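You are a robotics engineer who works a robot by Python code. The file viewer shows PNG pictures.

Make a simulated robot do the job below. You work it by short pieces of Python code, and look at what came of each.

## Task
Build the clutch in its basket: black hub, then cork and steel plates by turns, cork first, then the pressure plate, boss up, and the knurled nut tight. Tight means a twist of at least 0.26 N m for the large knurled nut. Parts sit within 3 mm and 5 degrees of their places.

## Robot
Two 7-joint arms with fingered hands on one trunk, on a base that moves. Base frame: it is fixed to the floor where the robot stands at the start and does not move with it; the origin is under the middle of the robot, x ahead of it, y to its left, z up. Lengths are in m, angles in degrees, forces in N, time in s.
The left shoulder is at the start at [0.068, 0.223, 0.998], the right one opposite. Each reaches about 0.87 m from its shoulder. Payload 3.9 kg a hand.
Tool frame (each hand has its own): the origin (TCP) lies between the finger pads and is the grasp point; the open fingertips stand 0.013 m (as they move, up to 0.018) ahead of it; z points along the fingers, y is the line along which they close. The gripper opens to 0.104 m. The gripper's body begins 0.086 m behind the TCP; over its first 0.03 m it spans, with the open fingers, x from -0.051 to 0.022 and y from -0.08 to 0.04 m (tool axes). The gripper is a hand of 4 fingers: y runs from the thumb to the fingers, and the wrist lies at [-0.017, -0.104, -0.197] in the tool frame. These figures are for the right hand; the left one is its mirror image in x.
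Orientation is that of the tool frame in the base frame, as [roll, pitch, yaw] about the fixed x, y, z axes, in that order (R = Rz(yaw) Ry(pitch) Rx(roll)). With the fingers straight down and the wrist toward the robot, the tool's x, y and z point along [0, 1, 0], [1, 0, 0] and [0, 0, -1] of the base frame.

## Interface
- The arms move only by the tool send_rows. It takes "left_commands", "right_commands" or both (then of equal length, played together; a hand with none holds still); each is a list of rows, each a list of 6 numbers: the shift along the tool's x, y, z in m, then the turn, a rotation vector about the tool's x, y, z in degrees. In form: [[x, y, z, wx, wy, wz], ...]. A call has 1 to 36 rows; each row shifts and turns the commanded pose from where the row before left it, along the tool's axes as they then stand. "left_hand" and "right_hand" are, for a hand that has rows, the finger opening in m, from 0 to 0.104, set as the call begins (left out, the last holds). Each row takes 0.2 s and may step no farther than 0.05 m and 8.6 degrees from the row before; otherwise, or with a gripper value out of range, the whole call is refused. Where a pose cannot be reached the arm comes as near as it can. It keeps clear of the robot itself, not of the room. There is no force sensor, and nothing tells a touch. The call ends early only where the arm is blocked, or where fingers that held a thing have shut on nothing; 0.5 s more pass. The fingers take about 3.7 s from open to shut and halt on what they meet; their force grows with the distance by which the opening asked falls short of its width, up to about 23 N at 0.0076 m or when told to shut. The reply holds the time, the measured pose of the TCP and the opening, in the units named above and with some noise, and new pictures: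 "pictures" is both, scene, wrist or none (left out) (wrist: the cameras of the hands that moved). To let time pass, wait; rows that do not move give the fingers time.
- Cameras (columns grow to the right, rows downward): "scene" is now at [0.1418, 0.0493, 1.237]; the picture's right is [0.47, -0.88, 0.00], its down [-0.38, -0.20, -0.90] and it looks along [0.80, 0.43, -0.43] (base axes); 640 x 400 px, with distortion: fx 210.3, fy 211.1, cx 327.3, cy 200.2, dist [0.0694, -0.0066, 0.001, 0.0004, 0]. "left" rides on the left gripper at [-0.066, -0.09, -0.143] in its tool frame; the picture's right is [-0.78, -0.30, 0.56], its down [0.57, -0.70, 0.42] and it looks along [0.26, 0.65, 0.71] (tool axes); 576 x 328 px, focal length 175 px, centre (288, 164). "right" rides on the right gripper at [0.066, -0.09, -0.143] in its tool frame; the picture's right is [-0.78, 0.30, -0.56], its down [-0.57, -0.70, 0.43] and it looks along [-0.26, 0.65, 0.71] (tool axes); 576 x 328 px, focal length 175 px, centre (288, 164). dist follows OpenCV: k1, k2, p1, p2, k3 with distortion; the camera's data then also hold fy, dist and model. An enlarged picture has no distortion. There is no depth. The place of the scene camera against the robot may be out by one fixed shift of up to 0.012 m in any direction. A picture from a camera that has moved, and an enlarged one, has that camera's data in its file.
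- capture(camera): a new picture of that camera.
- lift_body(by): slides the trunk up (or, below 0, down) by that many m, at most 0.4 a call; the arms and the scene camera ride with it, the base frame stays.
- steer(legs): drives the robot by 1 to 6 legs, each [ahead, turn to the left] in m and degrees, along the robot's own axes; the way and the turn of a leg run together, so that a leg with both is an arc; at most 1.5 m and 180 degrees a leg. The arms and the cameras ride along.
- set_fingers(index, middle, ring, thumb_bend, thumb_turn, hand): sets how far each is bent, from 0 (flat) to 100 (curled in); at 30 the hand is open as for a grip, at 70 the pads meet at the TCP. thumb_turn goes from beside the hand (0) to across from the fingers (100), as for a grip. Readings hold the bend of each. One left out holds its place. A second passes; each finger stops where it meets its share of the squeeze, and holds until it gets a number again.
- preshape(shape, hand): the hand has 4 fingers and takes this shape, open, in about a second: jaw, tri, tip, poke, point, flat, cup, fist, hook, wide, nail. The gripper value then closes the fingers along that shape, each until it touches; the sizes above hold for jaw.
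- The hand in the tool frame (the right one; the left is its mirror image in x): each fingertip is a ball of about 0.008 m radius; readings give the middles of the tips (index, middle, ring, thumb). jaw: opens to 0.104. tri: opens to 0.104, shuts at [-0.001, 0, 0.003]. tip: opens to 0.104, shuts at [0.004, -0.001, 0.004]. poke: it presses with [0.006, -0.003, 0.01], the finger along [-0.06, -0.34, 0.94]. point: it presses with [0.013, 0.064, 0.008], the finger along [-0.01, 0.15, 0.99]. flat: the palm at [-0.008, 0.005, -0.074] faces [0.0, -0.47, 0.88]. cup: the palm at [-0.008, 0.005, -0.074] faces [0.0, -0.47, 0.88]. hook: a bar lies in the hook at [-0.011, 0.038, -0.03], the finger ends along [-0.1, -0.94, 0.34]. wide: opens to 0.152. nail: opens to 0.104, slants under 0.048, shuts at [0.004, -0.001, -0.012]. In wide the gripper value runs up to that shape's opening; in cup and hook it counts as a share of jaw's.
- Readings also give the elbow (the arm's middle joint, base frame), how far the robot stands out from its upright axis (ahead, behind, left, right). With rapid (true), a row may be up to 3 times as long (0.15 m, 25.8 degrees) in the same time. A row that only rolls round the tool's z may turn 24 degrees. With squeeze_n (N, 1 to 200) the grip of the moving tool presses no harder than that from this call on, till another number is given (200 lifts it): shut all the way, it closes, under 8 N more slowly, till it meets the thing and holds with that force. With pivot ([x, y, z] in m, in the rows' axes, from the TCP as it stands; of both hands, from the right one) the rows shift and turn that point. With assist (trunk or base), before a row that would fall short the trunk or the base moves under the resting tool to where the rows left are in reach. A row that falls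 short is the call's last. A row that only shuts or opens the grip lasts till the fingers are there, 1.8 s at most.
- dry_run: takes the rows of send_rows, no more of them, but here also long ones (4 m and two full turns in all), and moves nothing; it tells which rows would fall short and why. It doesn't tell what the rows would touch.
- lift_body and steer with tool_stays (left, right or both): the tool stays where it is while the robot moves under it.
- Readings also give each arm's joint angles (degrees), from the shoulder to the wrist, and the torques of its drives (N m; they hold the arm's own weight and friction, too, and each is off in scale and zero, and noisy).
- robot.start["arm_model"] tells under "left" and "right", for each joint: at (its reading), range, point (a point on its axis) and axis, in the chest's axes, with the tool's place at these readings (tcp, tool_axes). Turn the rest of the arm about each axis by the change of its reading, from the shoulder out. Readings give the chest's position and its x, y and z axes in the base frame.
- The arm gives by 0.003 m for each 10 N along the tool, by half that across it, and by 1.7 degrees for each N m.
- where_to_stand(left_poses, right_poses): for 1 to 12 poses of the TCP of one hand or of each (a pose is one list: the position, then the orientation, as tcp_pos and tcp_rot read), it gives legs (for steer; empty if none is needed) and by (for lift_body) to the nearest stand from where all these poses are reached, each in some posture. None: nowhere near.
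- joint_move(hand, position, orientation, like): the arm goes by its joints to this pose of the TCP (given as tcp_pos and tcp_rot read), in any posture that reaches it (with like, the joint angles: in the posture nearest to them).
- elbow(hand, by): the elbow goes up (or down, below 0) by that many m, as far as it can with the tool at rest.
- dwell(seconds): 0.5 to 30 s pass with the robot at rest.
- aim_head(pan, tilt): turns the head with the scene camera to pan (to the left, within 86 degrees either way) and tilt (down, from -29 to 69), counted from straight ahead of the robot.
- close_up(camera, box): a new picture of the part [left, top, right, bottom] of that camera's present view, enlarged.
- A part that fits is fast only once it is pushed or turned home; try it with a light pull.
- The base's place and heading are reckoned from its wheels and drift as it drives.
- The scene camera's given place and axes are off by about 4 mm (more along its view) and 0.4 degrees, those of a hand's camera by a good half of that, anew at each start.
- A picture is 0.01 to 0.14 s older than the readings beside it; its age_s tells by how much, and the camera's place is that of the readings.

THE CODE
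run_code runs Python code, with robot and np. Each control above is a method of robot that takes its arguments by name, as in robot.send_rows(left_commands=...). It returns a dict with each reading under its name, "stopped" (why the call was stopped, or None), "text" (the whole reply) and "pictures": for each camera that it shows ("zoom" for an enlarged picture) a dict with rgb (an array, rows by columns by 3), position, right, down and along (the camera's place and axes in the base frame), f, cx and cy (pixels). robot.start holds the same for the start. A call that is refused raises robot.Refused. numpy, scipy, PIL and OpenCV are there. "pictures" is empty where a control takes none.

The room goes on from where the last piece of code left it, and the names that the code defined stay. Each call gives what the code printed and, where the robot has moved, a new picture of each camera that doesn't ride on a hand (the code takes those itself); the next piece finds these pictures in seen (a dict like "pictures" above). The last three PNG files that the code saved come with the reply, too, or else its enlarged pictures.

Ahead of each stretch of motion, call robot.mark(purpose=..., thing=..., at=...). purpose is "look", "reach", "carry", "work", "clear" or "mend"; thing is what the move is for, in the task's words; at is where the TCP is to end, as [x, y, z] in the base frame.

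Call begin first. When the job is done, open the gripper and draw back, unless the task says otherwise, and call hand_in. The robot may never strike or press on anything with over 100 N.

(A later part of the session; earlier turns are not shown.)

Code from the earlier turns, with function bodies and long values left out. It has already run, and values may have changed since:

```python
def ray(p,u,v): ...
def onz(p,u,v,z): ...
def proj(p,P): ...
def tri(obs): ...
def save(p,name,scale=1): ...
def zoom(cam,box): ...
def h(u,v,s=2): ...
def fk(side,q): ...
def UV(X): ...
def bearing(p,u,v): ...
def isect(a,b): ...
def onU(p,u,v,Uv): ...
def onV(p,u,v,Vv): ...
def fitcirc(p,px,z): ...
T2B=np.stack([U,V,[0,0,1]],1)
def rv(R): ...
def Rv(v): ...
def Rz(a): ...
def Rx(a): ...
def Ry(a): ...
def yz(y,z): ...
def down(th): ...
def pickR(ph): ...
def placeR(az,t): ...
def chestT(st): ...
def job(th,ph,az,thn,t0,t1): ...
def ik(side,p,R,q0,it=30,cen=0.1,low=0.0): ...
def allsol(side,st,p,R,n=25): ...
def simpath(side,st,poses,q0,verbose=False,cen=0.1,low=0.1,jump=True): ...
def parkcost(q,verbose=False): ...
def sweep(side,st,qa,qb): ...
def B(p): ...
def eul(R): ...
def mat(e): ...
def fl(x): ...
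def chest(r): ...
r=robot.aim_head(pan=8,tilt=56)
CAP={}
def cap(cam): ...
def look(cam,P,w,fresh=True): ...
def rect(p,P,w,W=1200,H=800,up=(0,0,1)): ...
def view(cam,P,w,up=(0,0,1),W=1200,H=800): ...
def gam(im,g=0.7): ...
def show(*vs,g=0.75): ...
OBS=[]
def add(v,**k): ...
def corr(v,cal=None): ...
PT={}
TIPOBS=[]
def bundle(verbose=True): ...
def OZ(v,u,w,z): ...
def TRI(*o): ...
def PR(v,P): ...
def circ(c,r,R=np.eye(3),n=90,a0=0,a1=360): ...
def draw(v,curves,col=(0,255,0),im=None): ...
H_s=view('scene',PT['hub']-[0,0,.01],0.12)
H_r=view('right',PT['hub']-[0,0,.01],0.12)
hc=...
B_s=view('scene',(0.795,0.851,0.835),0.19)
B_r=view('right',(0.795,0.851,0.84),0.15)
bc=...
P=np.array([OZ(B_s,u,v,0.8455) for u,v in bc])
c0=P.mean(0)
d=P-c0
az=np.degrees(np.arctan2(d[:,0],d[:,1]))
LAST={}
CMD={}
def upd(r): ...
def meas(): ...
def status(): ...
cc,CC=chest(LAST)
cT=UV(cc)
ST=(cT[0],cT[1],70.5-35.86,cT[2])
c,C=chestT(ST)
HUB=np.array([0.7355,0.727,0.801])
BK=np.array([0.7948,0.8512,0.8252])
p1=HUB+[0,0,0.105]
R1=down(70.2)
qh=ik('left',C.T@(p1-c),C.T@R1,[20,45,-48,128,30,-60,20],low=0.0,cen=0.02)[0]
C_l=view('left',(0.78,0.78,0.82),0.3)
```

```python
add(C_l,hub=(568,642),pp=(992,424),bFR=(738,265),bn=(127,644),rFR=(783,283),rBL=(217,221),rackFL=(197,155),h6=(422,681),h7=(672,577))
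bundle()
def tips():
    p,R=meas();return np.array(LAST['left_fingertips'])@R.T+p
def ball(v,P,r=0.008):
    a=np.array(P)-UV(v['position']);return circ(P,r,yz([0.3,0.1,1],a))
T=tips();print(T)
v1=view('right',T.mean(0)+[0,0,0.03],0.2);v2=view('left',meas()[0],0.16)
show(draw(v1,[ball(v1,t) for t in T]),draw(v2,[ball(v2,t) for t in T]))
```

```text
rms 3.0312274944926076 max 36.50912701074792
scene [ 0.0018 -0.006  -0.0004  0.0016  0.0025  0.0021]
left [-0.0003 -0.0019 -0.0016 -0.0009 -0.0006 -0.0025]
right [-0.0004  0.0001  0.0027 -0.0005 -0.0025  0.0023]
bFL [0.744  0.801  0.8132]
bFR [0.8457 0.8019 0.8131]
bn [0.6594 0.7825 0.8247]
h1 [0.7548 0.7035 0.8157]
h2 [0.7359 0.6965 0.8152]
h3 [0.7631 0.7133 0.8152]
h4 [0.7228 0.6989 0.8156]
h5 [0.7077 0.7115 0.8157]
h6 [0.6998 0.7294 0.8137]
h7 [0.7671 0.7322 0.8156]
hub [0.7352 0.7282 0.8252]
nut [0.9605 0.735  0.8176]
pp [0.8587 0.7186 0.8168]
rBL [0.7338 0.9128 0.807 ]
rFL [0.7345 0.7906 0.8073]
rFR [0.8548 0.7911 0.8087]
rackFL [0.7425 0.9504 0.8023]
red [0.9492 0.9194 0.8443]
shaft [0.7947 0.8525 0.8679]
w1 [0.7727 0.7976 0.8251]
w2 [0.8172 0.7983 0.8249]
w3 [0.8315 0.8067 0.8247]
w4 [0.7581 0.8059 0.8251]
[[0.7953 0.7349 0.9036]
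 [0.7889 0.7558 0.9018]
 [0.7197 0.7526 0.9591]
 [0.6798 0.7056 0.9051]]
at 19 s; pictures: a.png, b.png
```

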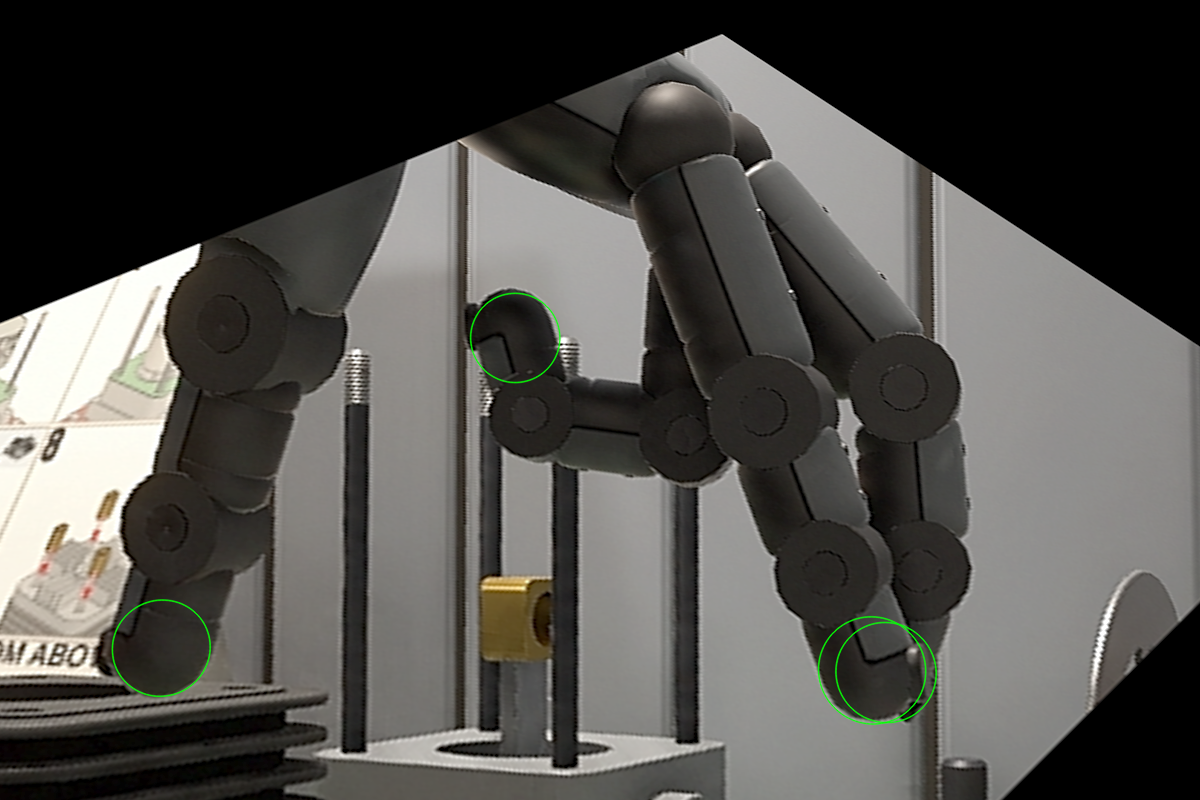

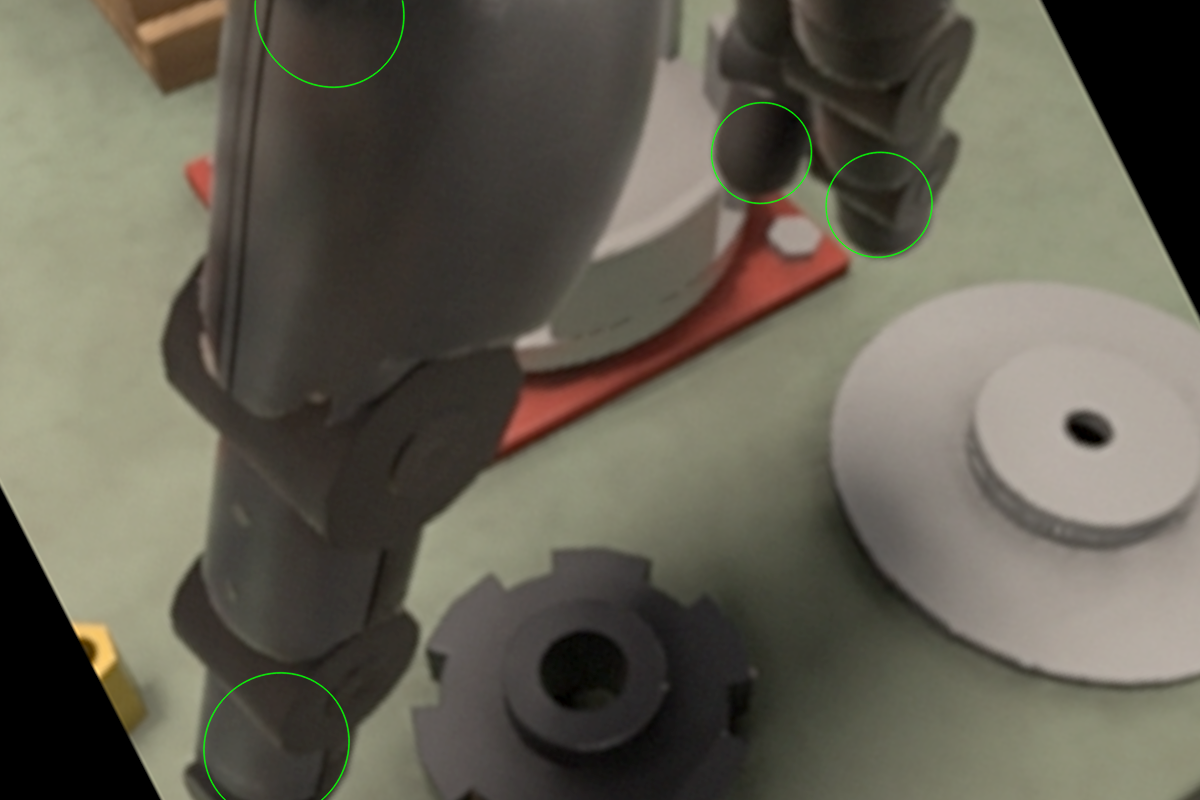

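```python
OBS[:]=[o for o in OBS if not (o[0] is C_l and o[1] in('h6','h7','rFR','rBL'))]
TIPOBS+= [(v1,B(T[3]),np.array([161,646.])),(v1,B(T[2]),np.array([513,334.])),(v1,B(T[0]),np.array([871,668.]))]
bundle()
def rows_for(way,v=0.035,w=7.5,ease=True):
    """way: list of (p,R) in table frame; piecewise path, corners rounded, eased"""
    ps=[CMD['p']]+[np.array(p,float) for p,R in way];Rs=[CMD['R']]+[R for p,R in way]
    L=[max(np.linalg.norm(ps[i+1]-ps[i])/v,np.degrees(np.linalg.norm(rv(Rs[i+1]@Rs[i].T)))/w,1e-6) for i in range(len(way))]
    S=np.r_[0,np.cumsum(L)];tot=S[-1]
    if ease and tot>1.2:
        n=int(np.ceil(tot+1.3));st=np.ones(n);st[0]=0.6;st[-1]=0.35;st[-2]=min(st[-2],0.75)
    else: st=np.ones(int(np.ceil(tot)))
    ss=np.cumsum(st)/st.sum()*tot;out=[]
    for s in ss:
        i=min(np.searchsorted(S,s-1e-9)-1,len(L)-1);i=max(i,0);f=(s-S[i])/L[i]
        out.append((ps[i]+(ps[i+1]-ps[i])*f,Rv(rv(Rs[i+1]@Rs[i].T)*f)@Rs[i]))
    return out
def torows(poses):
    p,R=CMD['p'],CMD['R'];rows=[]
    for p2,R2 in poses:
        rows.append(fl(np.r_[R.T@(p2-p),np.degrees(rv(R.T@R2))]));p,R=p2,R2
    return rows
def play(poses,hand=None,quiet=False,**kw):
    for k in range(0,len(poses),36):
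        ch=poses[k:k+36];rows=torows(ch)
        if hand is not None: kw['left_hand']=float(hand)
        upd(robot.send_rows(left_commands=rows,**kw));CMD.update(p=np.array(ch[-1][0]),R=ch[-1][1])
        if LAST['stopped']:
            print(LAST['text']);status();p,R=meas();CMD.update(p=p,R=R);raise RuntimeError('stopped')
    if not quiet: status()
def go(way,hand=None,v=0.035,w=7.5,quiet=False,**kw): play(rows_for(way,v,w),hand,quiet,**kw)
def dry(way,v=0.035,w=7.5): print(robot.dry_run(left_commands=torows(rows_for(way,v,w))[:36])['text'])
def grip(hand,n=1,**kw): play([(CMD['p'],CMD['R'])]*n,hand,**kw)
HUB[:2]=PT['hub'][:2];BK[:2]=PT['shaft'][:2]
go([(np.r_[HUB[:2],0.822],down(70.2))],hand=0.076,v=0.02)
T=tips();print(T)
v1=view('right',HUB+[0,0,0.03],0.16);v2=view('left',HUB+[0,0,0.015],0.14)
show(draw(v1,[ball(v1,t) for t in T]),draw(v2,[ball(v2,t) for t in T]))
```

```text
rms 0.30120385304558955 max 1.2452677078133563
scene [ 0.0026 -0.0054 -0.001   0.0023  0.0015  0.001 ]
left [-0.0005 -0.0012 -0.001  -0.0003 -0.0001 -0.0029]
right [-0.0002 -0.0003  0.0025 -0.0004 -0.0018  0.0026]
bFL [0.7441 0.8013 0.8126]
bFR [0.8458 0.8024 0.8124]
bn [0.6593 0.7828 0.8242]
h1 [0.7549 0.7035 0.8152]
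h2 [0.736  0.6965 0.8147]
h3 [0.7632 0.7133 0.8147]
h4 [0.7229 0.6988 0.8151]
h5 [0.7078 0.7114 0.8152]
h6 [0.7034 0.7237 0.8151]
h7 [0.7671 0.7333 0.8149]
hub [0.7352 0.7285 0.8246]
nut [0.9609 0.7352 0.817 ]
pp [0.8588 0.7191 0.8161]
rBL [0.7331 0.9128 0.8076]
rFL [0.7346 0.7908 0.8065]
rFR [0.8562 0.7912 0.8068]
rackFL [0.7424 0.9507 0.8019]
red [0.9495 0.9197 0.8437]
shaft [0.7948 0.8528 0.8673]
w1 [0.7728 0.7978 0.8245]
w2 [0.8173 0.7986 0.8243]
w3 [0.8316 0.807  0.8241]
w4 [0.7582 0.8061 0.8245]
stopped None t 20.7 tcp [0.735  0.7281 0.8224] dp mm [-0.2 -0.4  0.4] drot [-0.03  0.09 -0.  ] gap 0.0754
  q [7.2, 44.4, -50.7, 124.5, 14.8, -58.1, 30.0] tau [7.29, 2.64, 5.23, 5.99, -1.26, 0.77, -0.05] elb [0.2835 0.6646 1.0181] chest [0.6288, 0.1285, 1.2383]
  tips [[-0.0106, 0.0467, 0.004], [0.0106, 0.0463, 0.004], [0.0295, -0.0062, -0.0533], [0.0002, -0.0478, 0.0027]] bend [41.0, 41.0, 95.0, 42.0, 99.0]
[[0.7825 0.734  0.8183]
 [0.775  0.7538 0.8183]
 [0.7193 0.7538 0.8757]
 [0.69   0.7121 0.8198]]
at 21 s; pictures: scene, a.png, b.png
```

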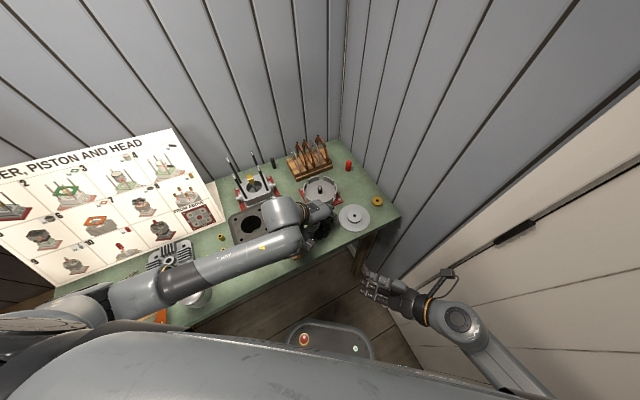

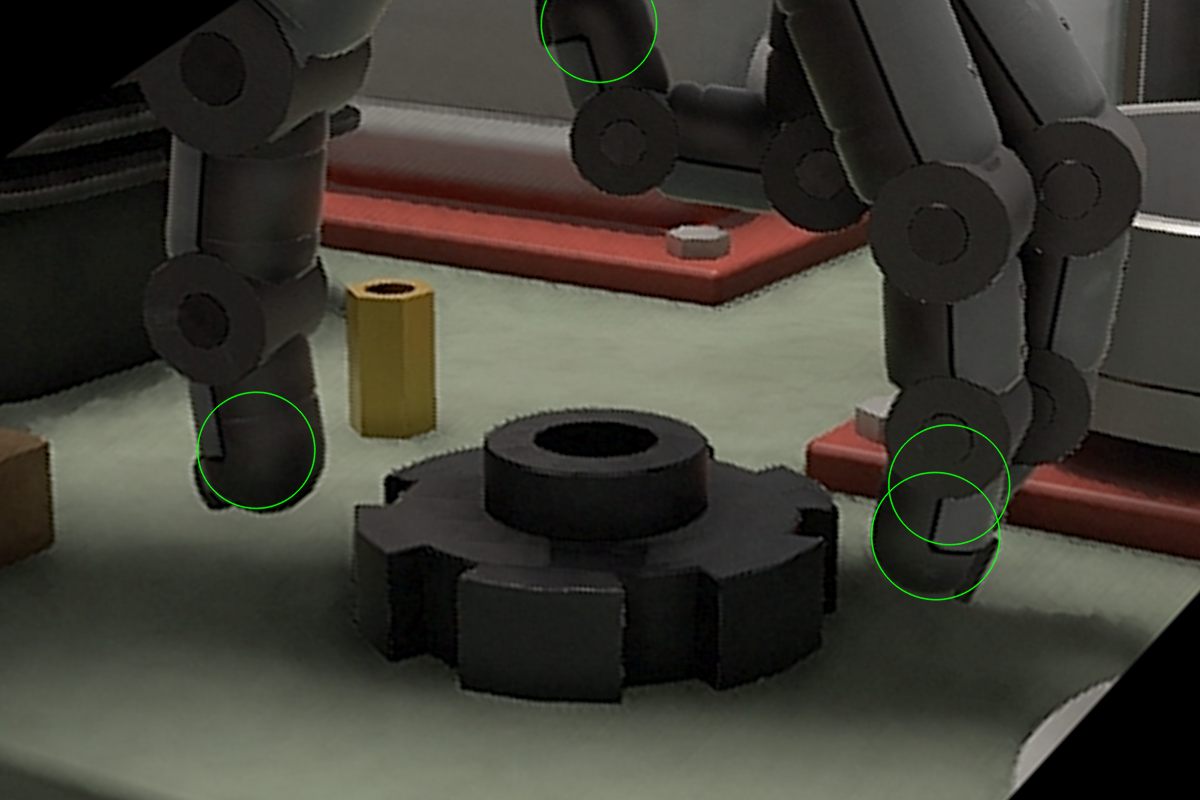

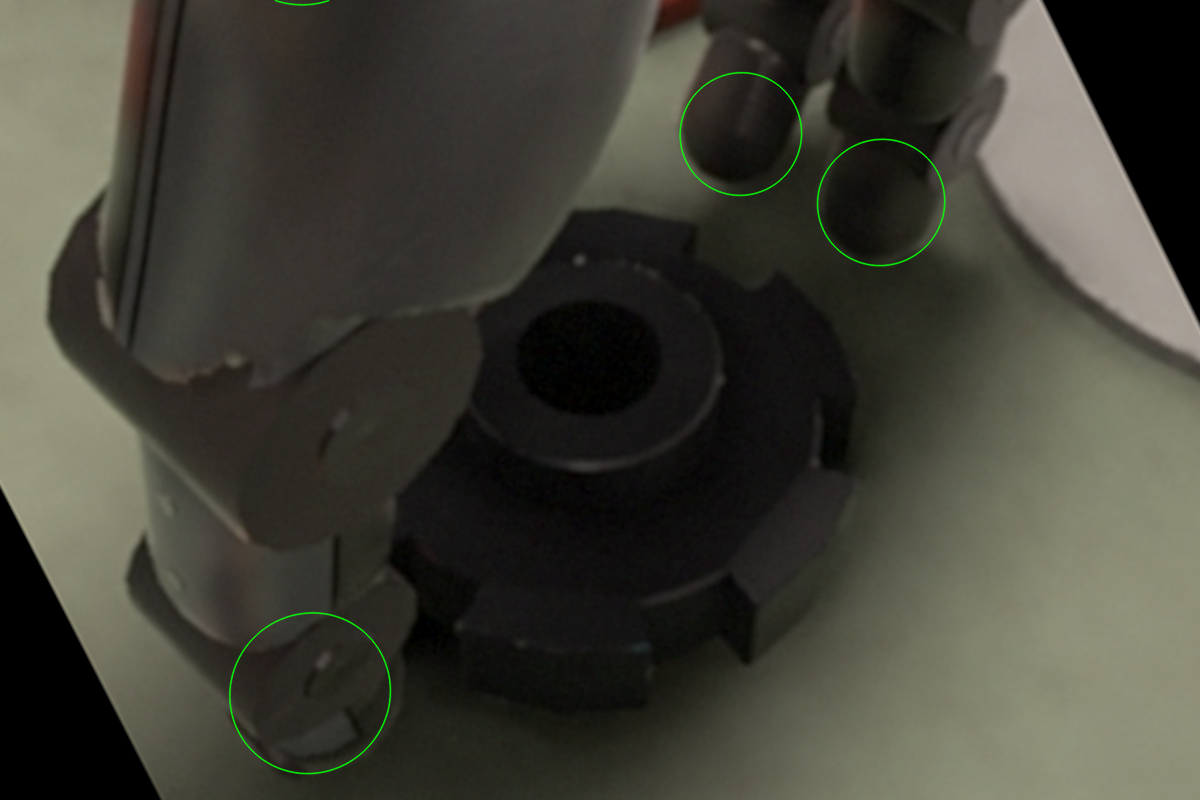

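```python
TZ=0.8005;BK[2]=0.8244;HUB[2]=TZ
Rg=down(70.2)
go([(np.r_[HUB[:2],0.8143]+Rg[:,1]*0.0012,Rg)],hand=0.07,v=0.006,quiet=True)
grip(0.0,squeeze_n=15)
v2=view('left',HUB+[0,0,0.015],0.12);v1=view('right',HUB+[0,0,0.015],0.12)
def hubcurves(c,a0,R=np.eye(3)):
    pts=[]
    for k in range(6):
        for r_,a in ((0.032,-11.7),(0.027,-11.7),(0.027,11.7),(0.032,11.7),(0.032,30)):
            a=np.radians(a+a0+60*k);pts.append([r_*np.sin(a),r_*np.cos(a),0.0145])
    pts.append(pts[0]);top=c+R@[0,0,0.024]
    return [np.array(pts)@R.T+c,circ(top,0.0084,R),circ(top,0.015,R)]
show(draw(v1,hubcurves(HUB,10.2)),draw(v2,hubcurves(HUB,10.2)),g=0.6)
```

```text
stopped None t 23.5 tcp [0.738  0.7286 0.814 ] dp mm [ 1.7 -0.3 -0.3] drot [-0.03  0.09 -0.  ] gap 0.0519
  q [7.1, 43.7, -51.1, 123.0, 14.2, -57.0, 29.9] tau [7.59, 2.89, 5.33, 6.55, -1.13, 0.49, -0.05] elb [0.2858 0.6622 1.0197] chest [0.6292, 0.1285, 1.2385]
  tips [[-0.0091, 0.0332, 0.0048], [0.0106, 0.0327, 0.0042], [0.03, -0.007, -0.0597], [0.0003, -0.0369, 0.0037]] bend [50.0, 51.0, 99.0, 49.0, 100.0]
at 23 s; pictures: scene, a.png, b.png
```

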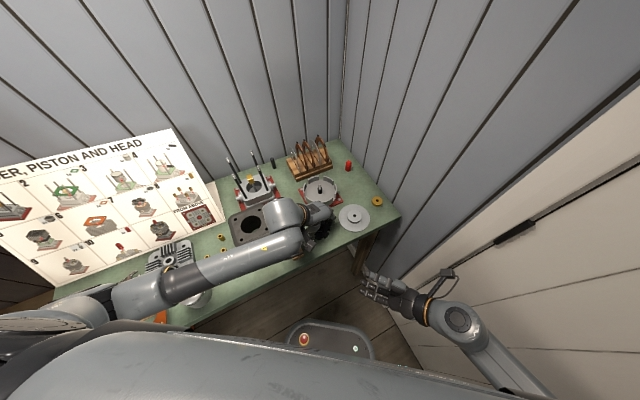

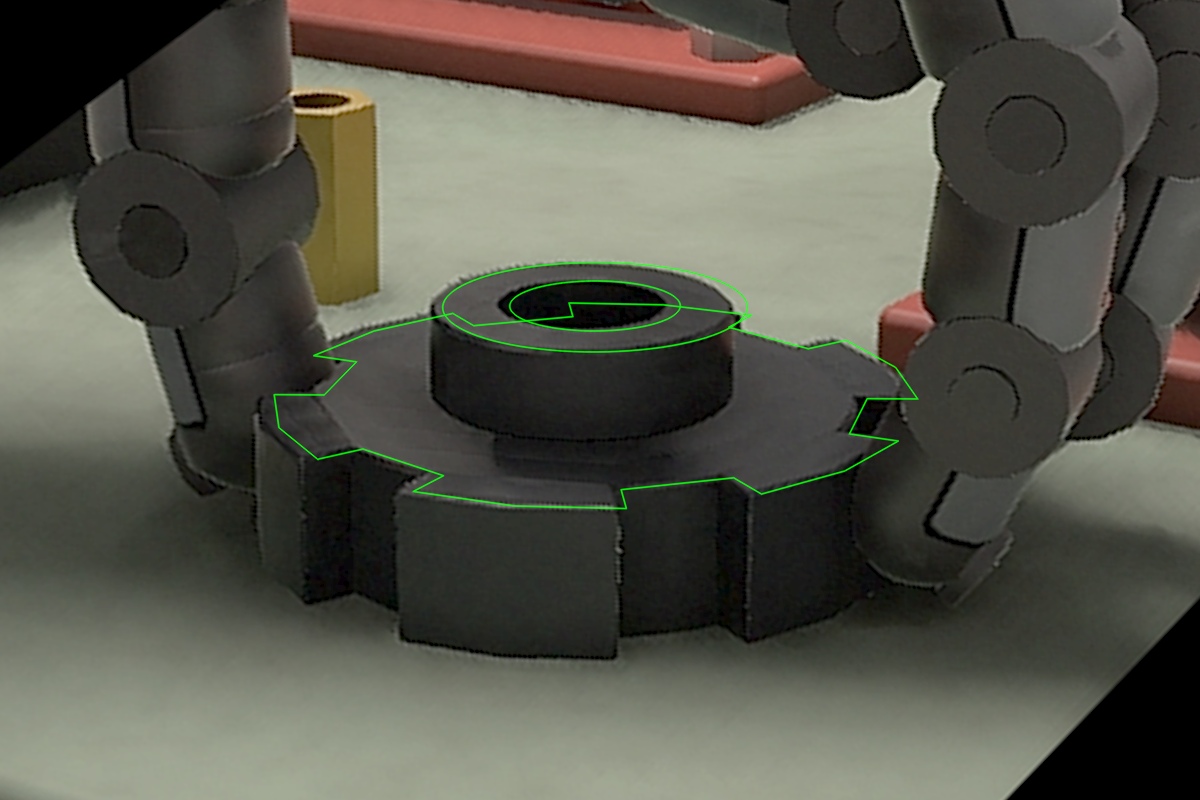

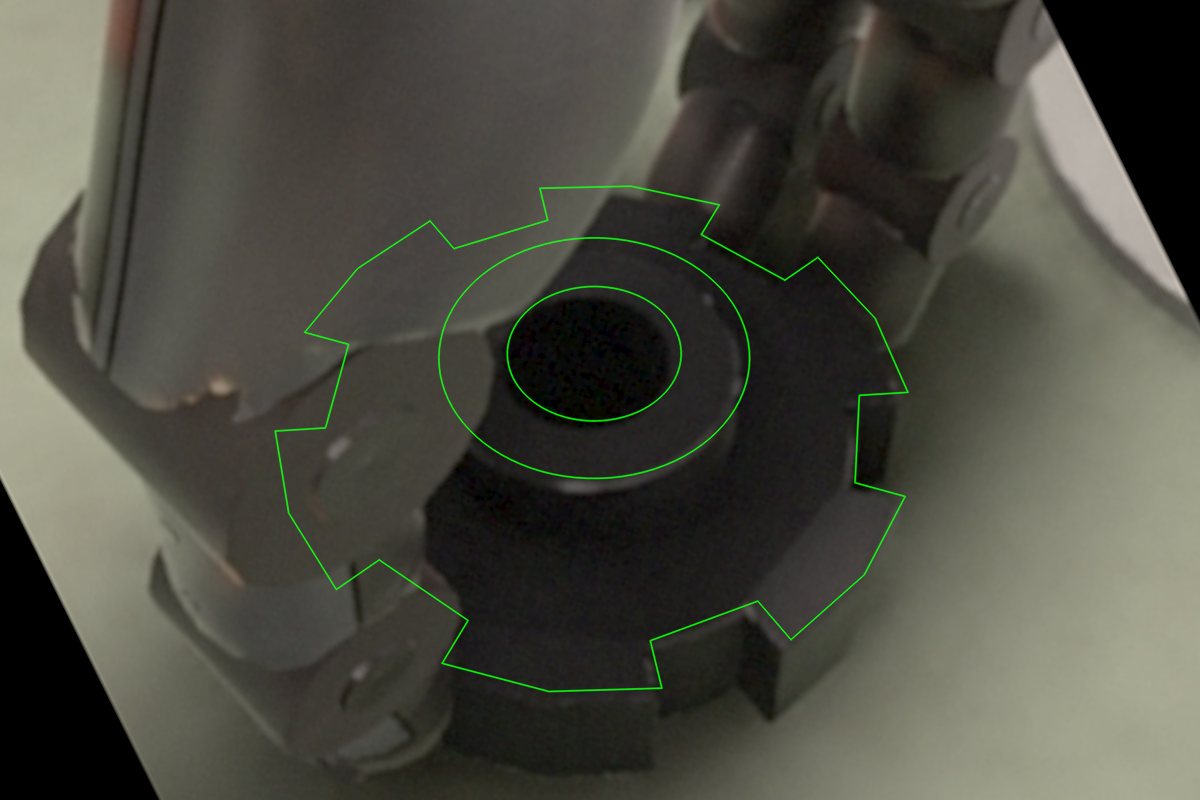

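```python
Rp=down(89.7)
pt=np.r_[BK[:2],0.886]+Rp[:,1]*0.003
robot.mark(purpose='carry',thing='black hub',at=fl(B(np.r_[pt[:2],0.838])))
p0=CMD['p']
go([(p0+[0,0.003,0.04],Rg),(p0+[0.008,0.02,0.072],down(74)),(pt+[-0.012,-0.025,0.006],down(86)),(pt,Rp)],v=0.028)
v1=view('right',np.r_[BK[:2],0.87],0.13);v2=view('left',np.r_[BK[:2],0.88],0.12);v3=view('scene',np.r_[BK[:2],0.865],0.16)
hc_=np.r_[BK[:2],0.8725]
show(*[draw(v,hubcurves(hc_,29.7)) for v in (v1,v2,v3)],g=0.6)
```

```text
stopped None t 25.9 tcp [0.7973 0.8545 0.8866] dp mm [-0.5  1.6  0.6] drot [-0.3 -0.  -0.1] gap 0.0512
  q [33.1, 45.9, -44.2, 105.3, 59.2, -57.5, -5.0] tau [14.91, 5.75, 9.82, 5.31, -1.09, 1.24, 0.03] elb [0.3561 0.7558 1.0768] chest [0.629, 0.1289, 1.2385]
  tips [[-0.0091, 0.0332, 0.0048], [0.0106, 0.0327, 0.0042], [0.0301, -0.0053, -0.0633], [0.0003, -0.0369, 0.0037]] bend [51.0, 51.0, 100.0, 49.0, 100.0]
at 26 s; pictures: scene, a.png, b.png, c.png
```

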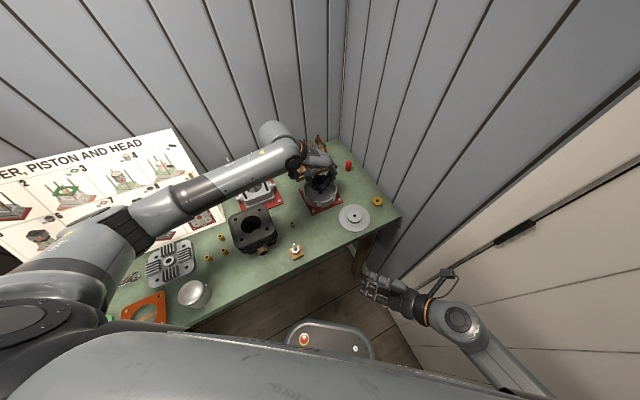

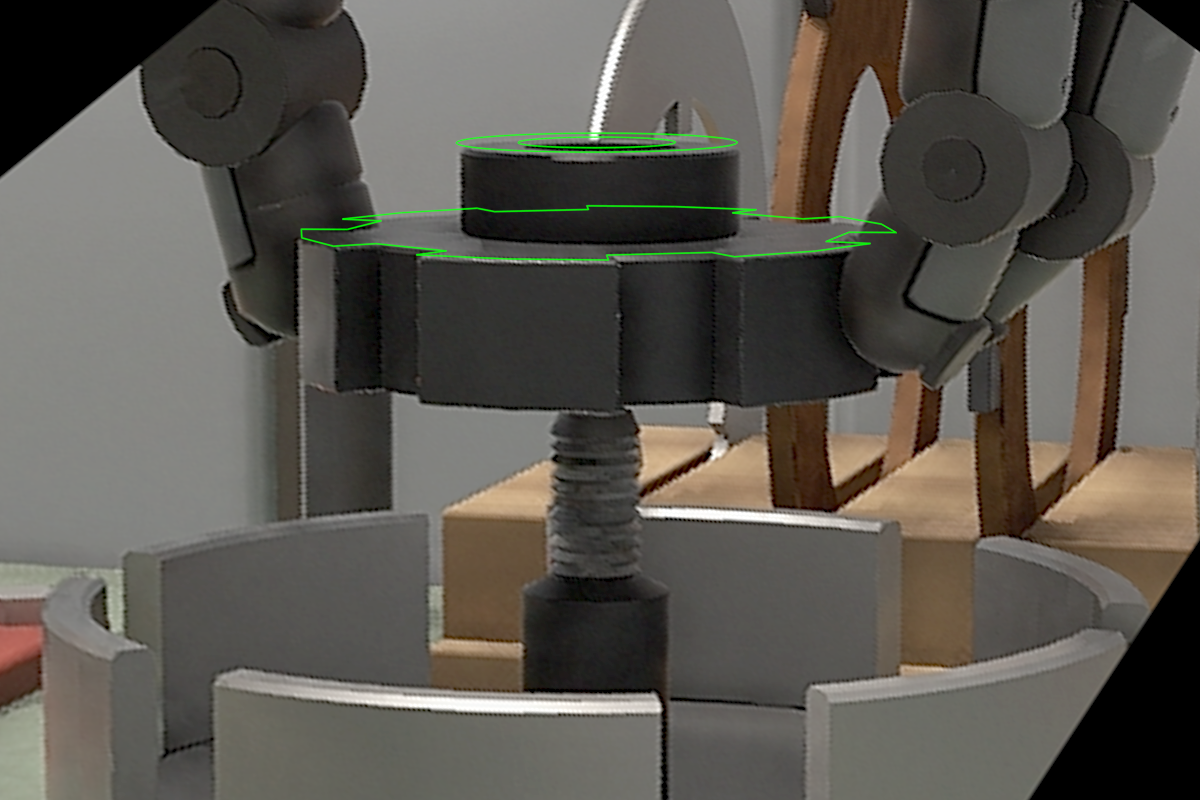

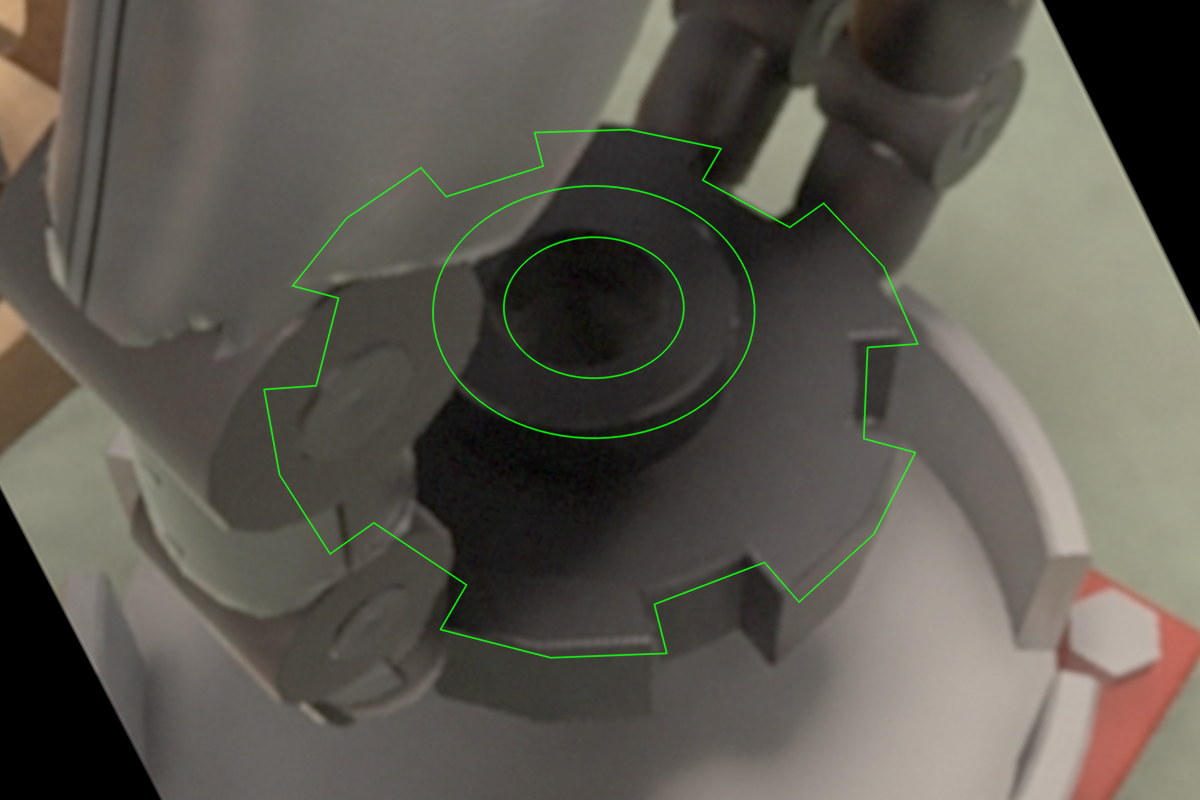

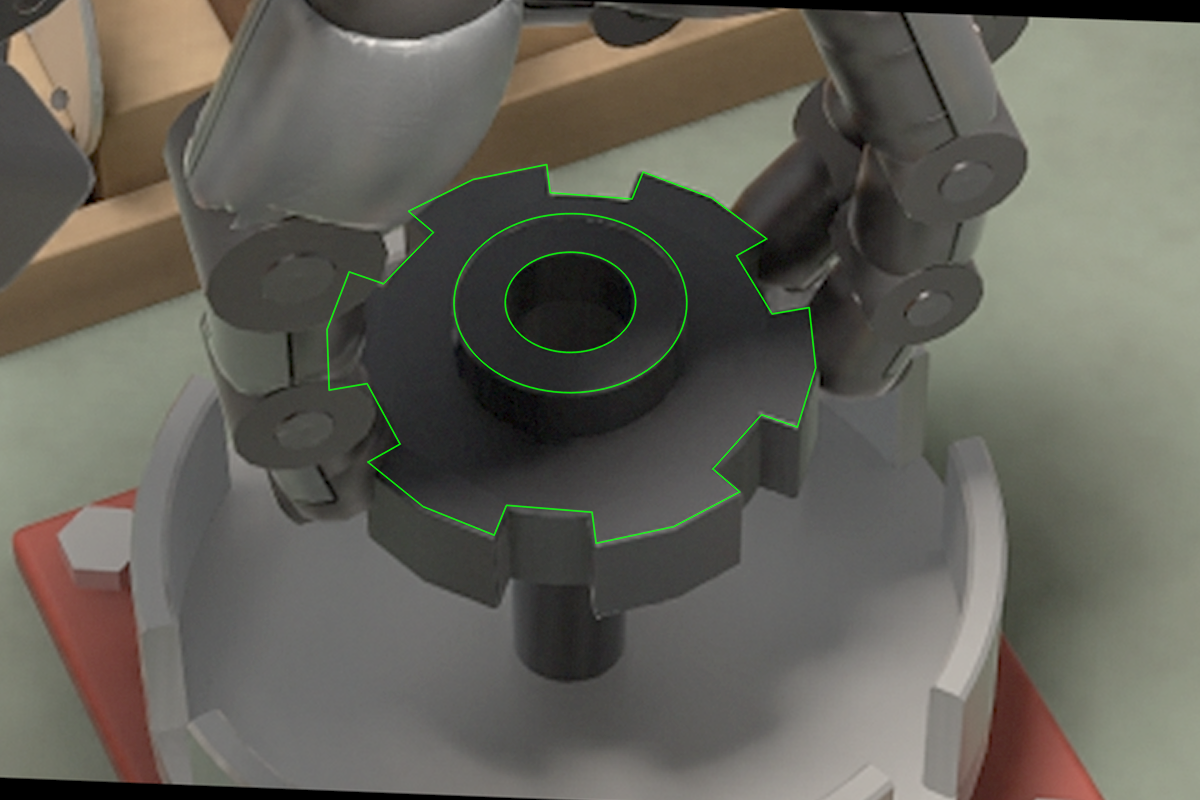

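```python
Rp=down(90.6)
go([(pt+[-0.0002,0.0003,-0.048],Rp)],v=0.008)
v1=view('right',np.r_[BK[:2],0.845],0.14);v3=view('scene',np.r_[BK[:2],0.84],0.16)
show(*[draw(v,hubcurves(BK,29.7)) for v in (v1,v3)],g=0.6)
```

```text
stopped None t 27.7 tcp [0.7979 0.853  0.8451] dp mm [ 0.3 -0.2  7.1] drot [ 0.49 -1.1   0.1 ] gap 0.0513
  q [30.9, 43.6, -46.4, 100.9, 57.2, -52.1, -9.0] tau [10.61, 4.47, 5.35, 3.15, -0.57, 0.33, -0.15] elb [0.3618 0.7481 1.0649] chest [0.6268, 0.1286, 1.2381]
  tips [[-0.0101, 0.0322, 0.0042], [0.0108, 0.0319, 0.004], [0.0301, -0.0053, -0.0633], [0.0003, -0.0369, 0.0037]] bend [51.0, 52.0, 100.0, 49.0, 100.0]
at 28 s; pictures: scene, a.png, b.png
```

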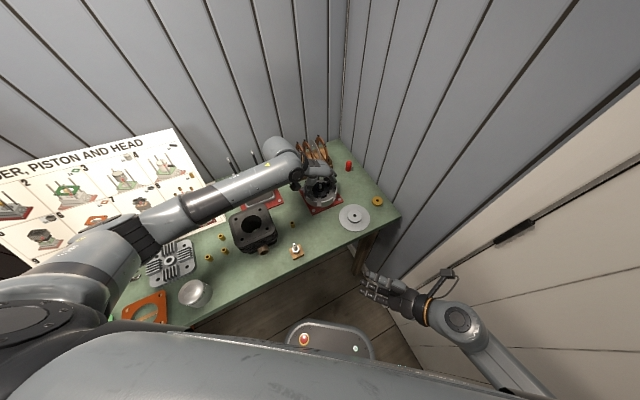

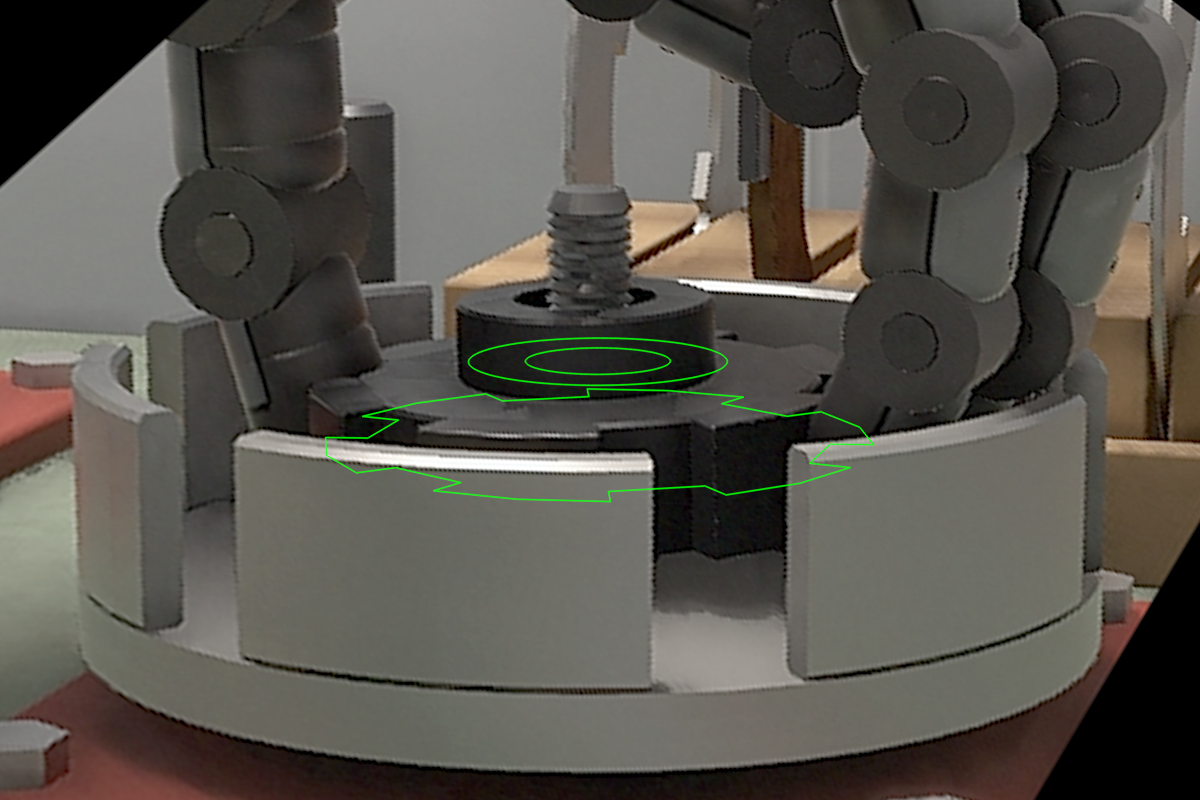

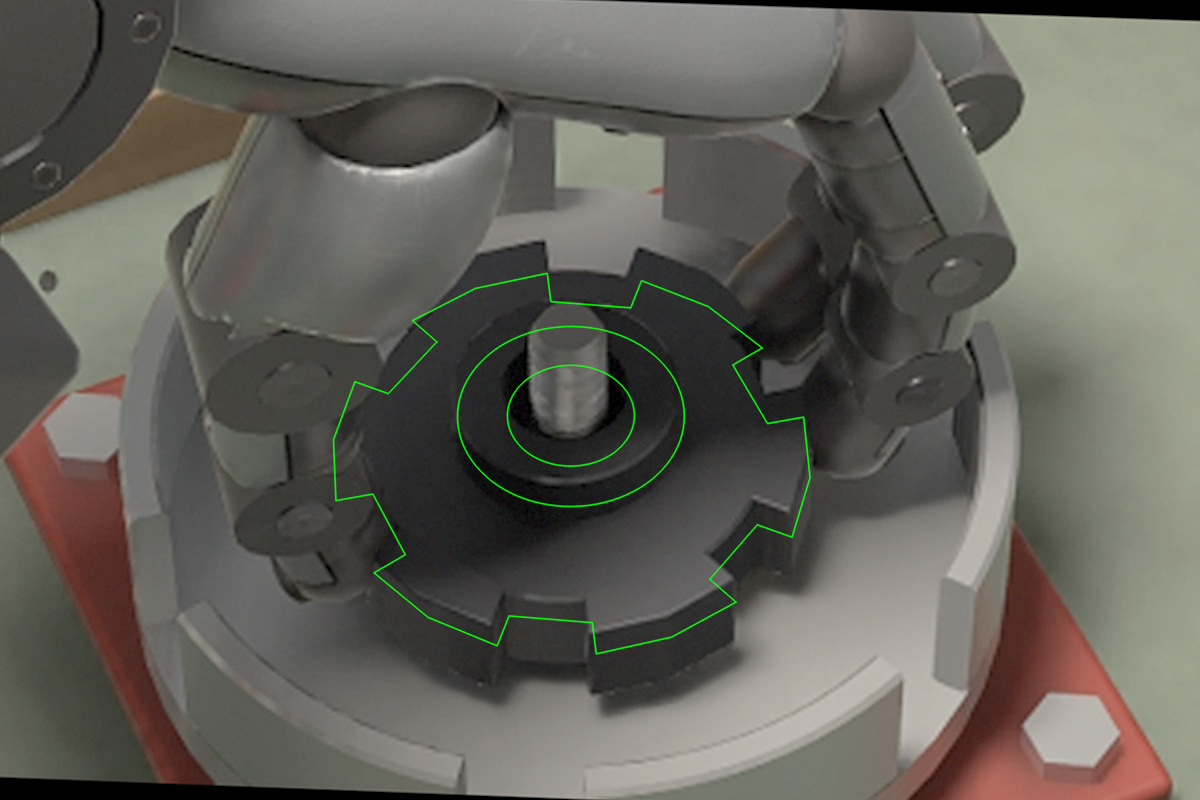

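```python
def wrench(q,dtau):
    t,R,P,A=fk('left',q);J=np.r_[np.cross(A,t-P).T,A.T]
    w=np.array([1,1,1,1.5,8,8,12.])
    F=np.linalg.lstsq(np.r_[-(J.T*w[:,None]),np.diag([0.01]*3+[0.5]*3)],np.r_[np.array(dtau)*w,np.zeros(6)],rcond=None)[0]
    return C@F[:3],C@F[3:]
print(wrench(LAST['left_joint angles'],np.array(LAST['left_joint torques'])-[14.91,5.75,9.82,5.31,-1.09,1.24,0.03]))
v1=view('right',np.r_[BK[:2],0.845],0.085);v2=view('left',np.r_[BK[:2],0.845],0.09);v3=view('scene',np.r_[BK[:2],0.9],0.5)
show(v1,v2,v3,g=0.55)
```

```text
(array([-3.8654,  0.5775, 11.0353]), array([ 0.0087, -0.4683,  0.183 ]))
at 28 s; pictures: a.png, b.png, c.png
```

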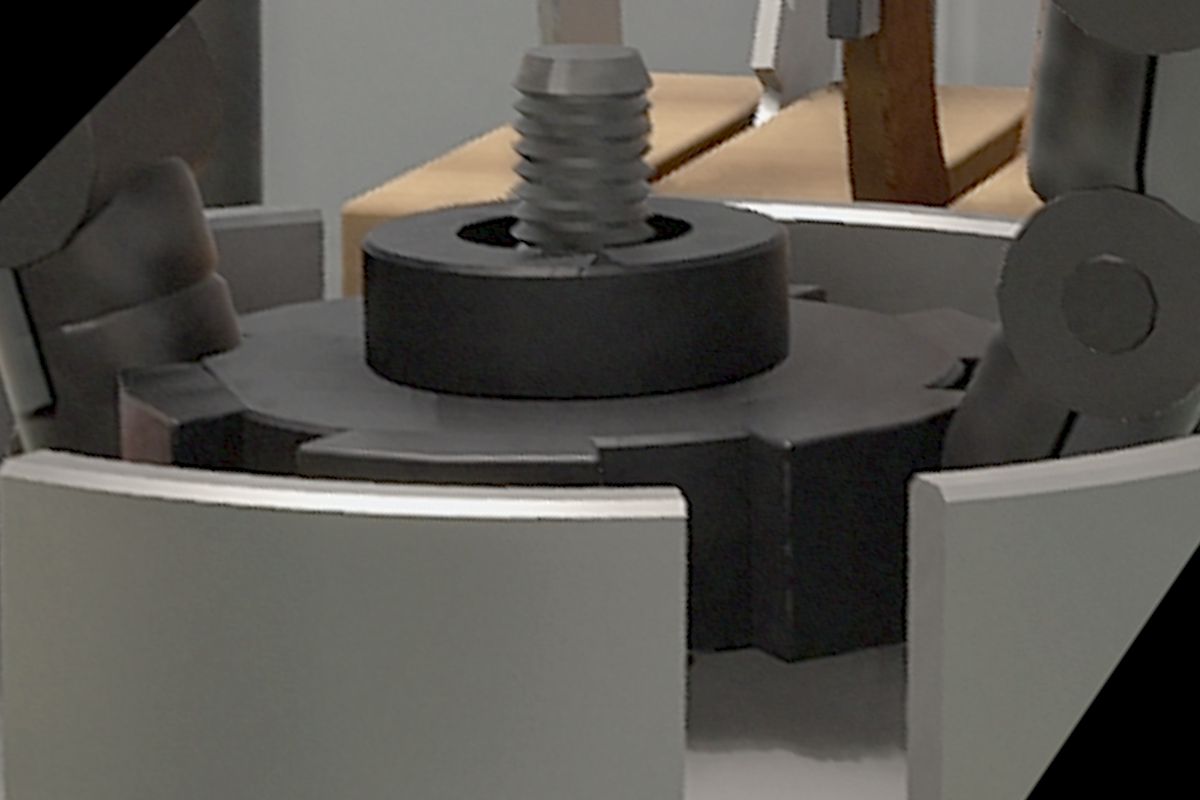

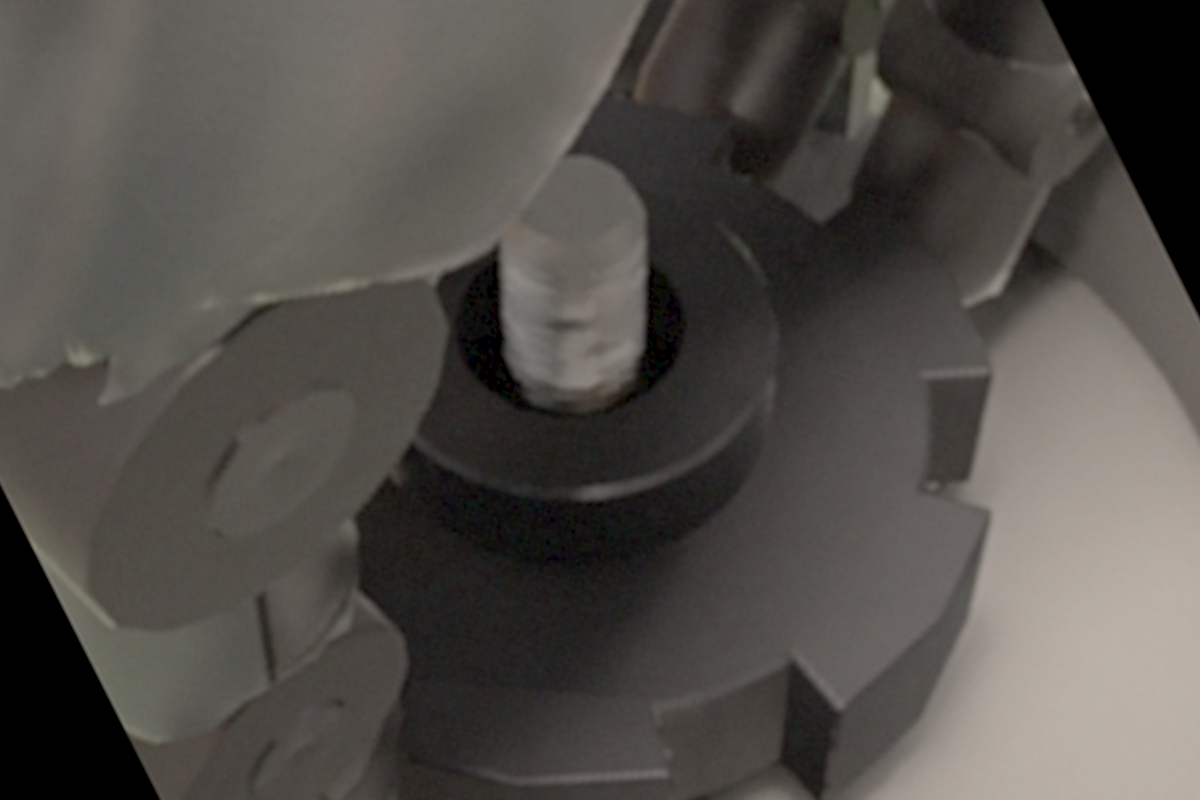

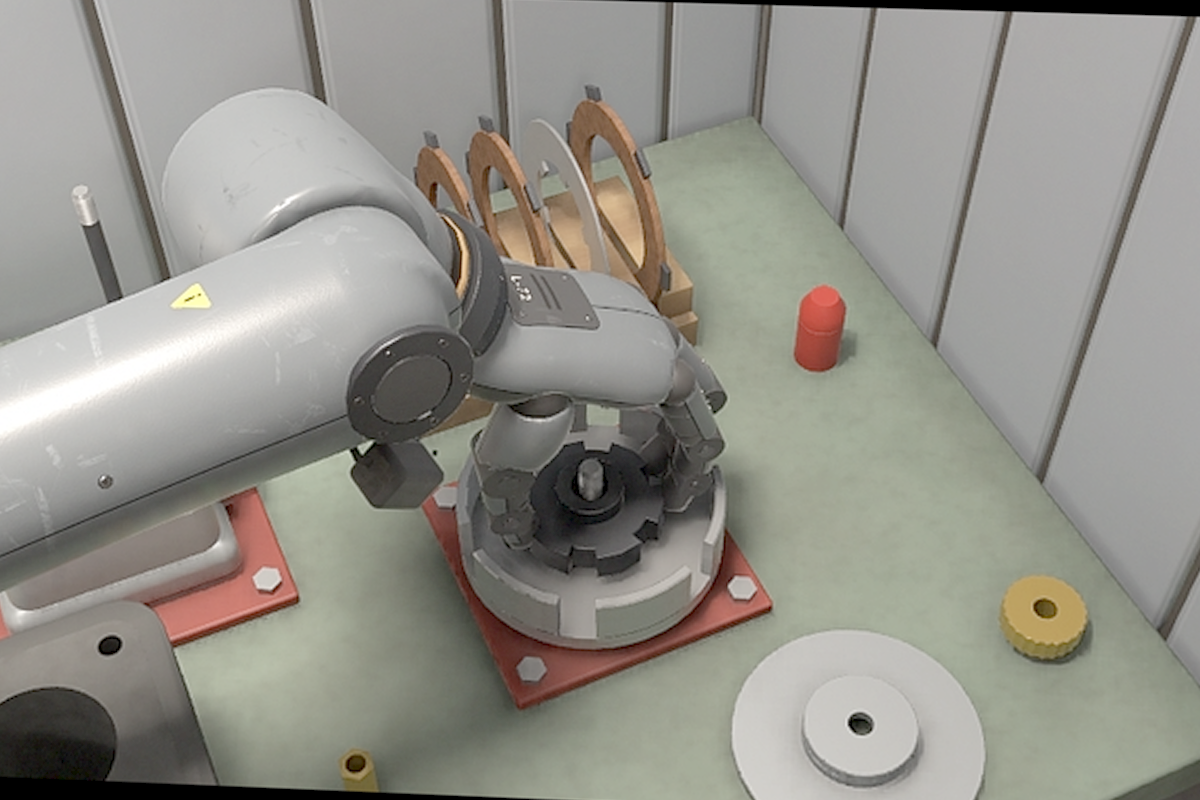

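```python
robot.mark(purpose='clear',thing='black hub',at=fl(B(CMD['p']+[0,0,0.06])))
p0=CMD['p']
play([(p0+[0,0,0.004],Rp),(p0+[0,0,0.008],Rp),(p0+[0,0,0.0085],Rp)],hand=0.061)
v1=view('right',np.r_[BK[:2],0.845],0.14);v3=view('scene',np.r_[BK[:2],0.84],0.16)
show(*[draw(v,hubcurves(BK,29.7)) for v in (v1,v3)],g=0.6)
```

```text
stopped None t 28.7 tcp [0.7972 0.8541 0.8467] dp mm [-0.4  1.   0.2] drot [ 0.2 -0.2 -0.1] gap 0.0619
  q [31.3, 43.9, -46.4, 101.2, 57.6, -53.3, -8.6] tau [14.17, 4.42, 7.65, 4.53, -0.69, 0.87, 0.0] elb [0.364  0.7461 1.0603] chest [0.6285, 0.1284, 1.2386]
  tips [[-0.0099, 0.0374, 0.0038], [0.0107, 0.0347, 0.003], [0.0301, -0.0053, -0.0633], [0.0004, -0.0422, 0.0032]] bend [47.0, 50.0, 100.0, 45.0, 99.0]
at 29 s; pictures: scene, a.png, b.png
```

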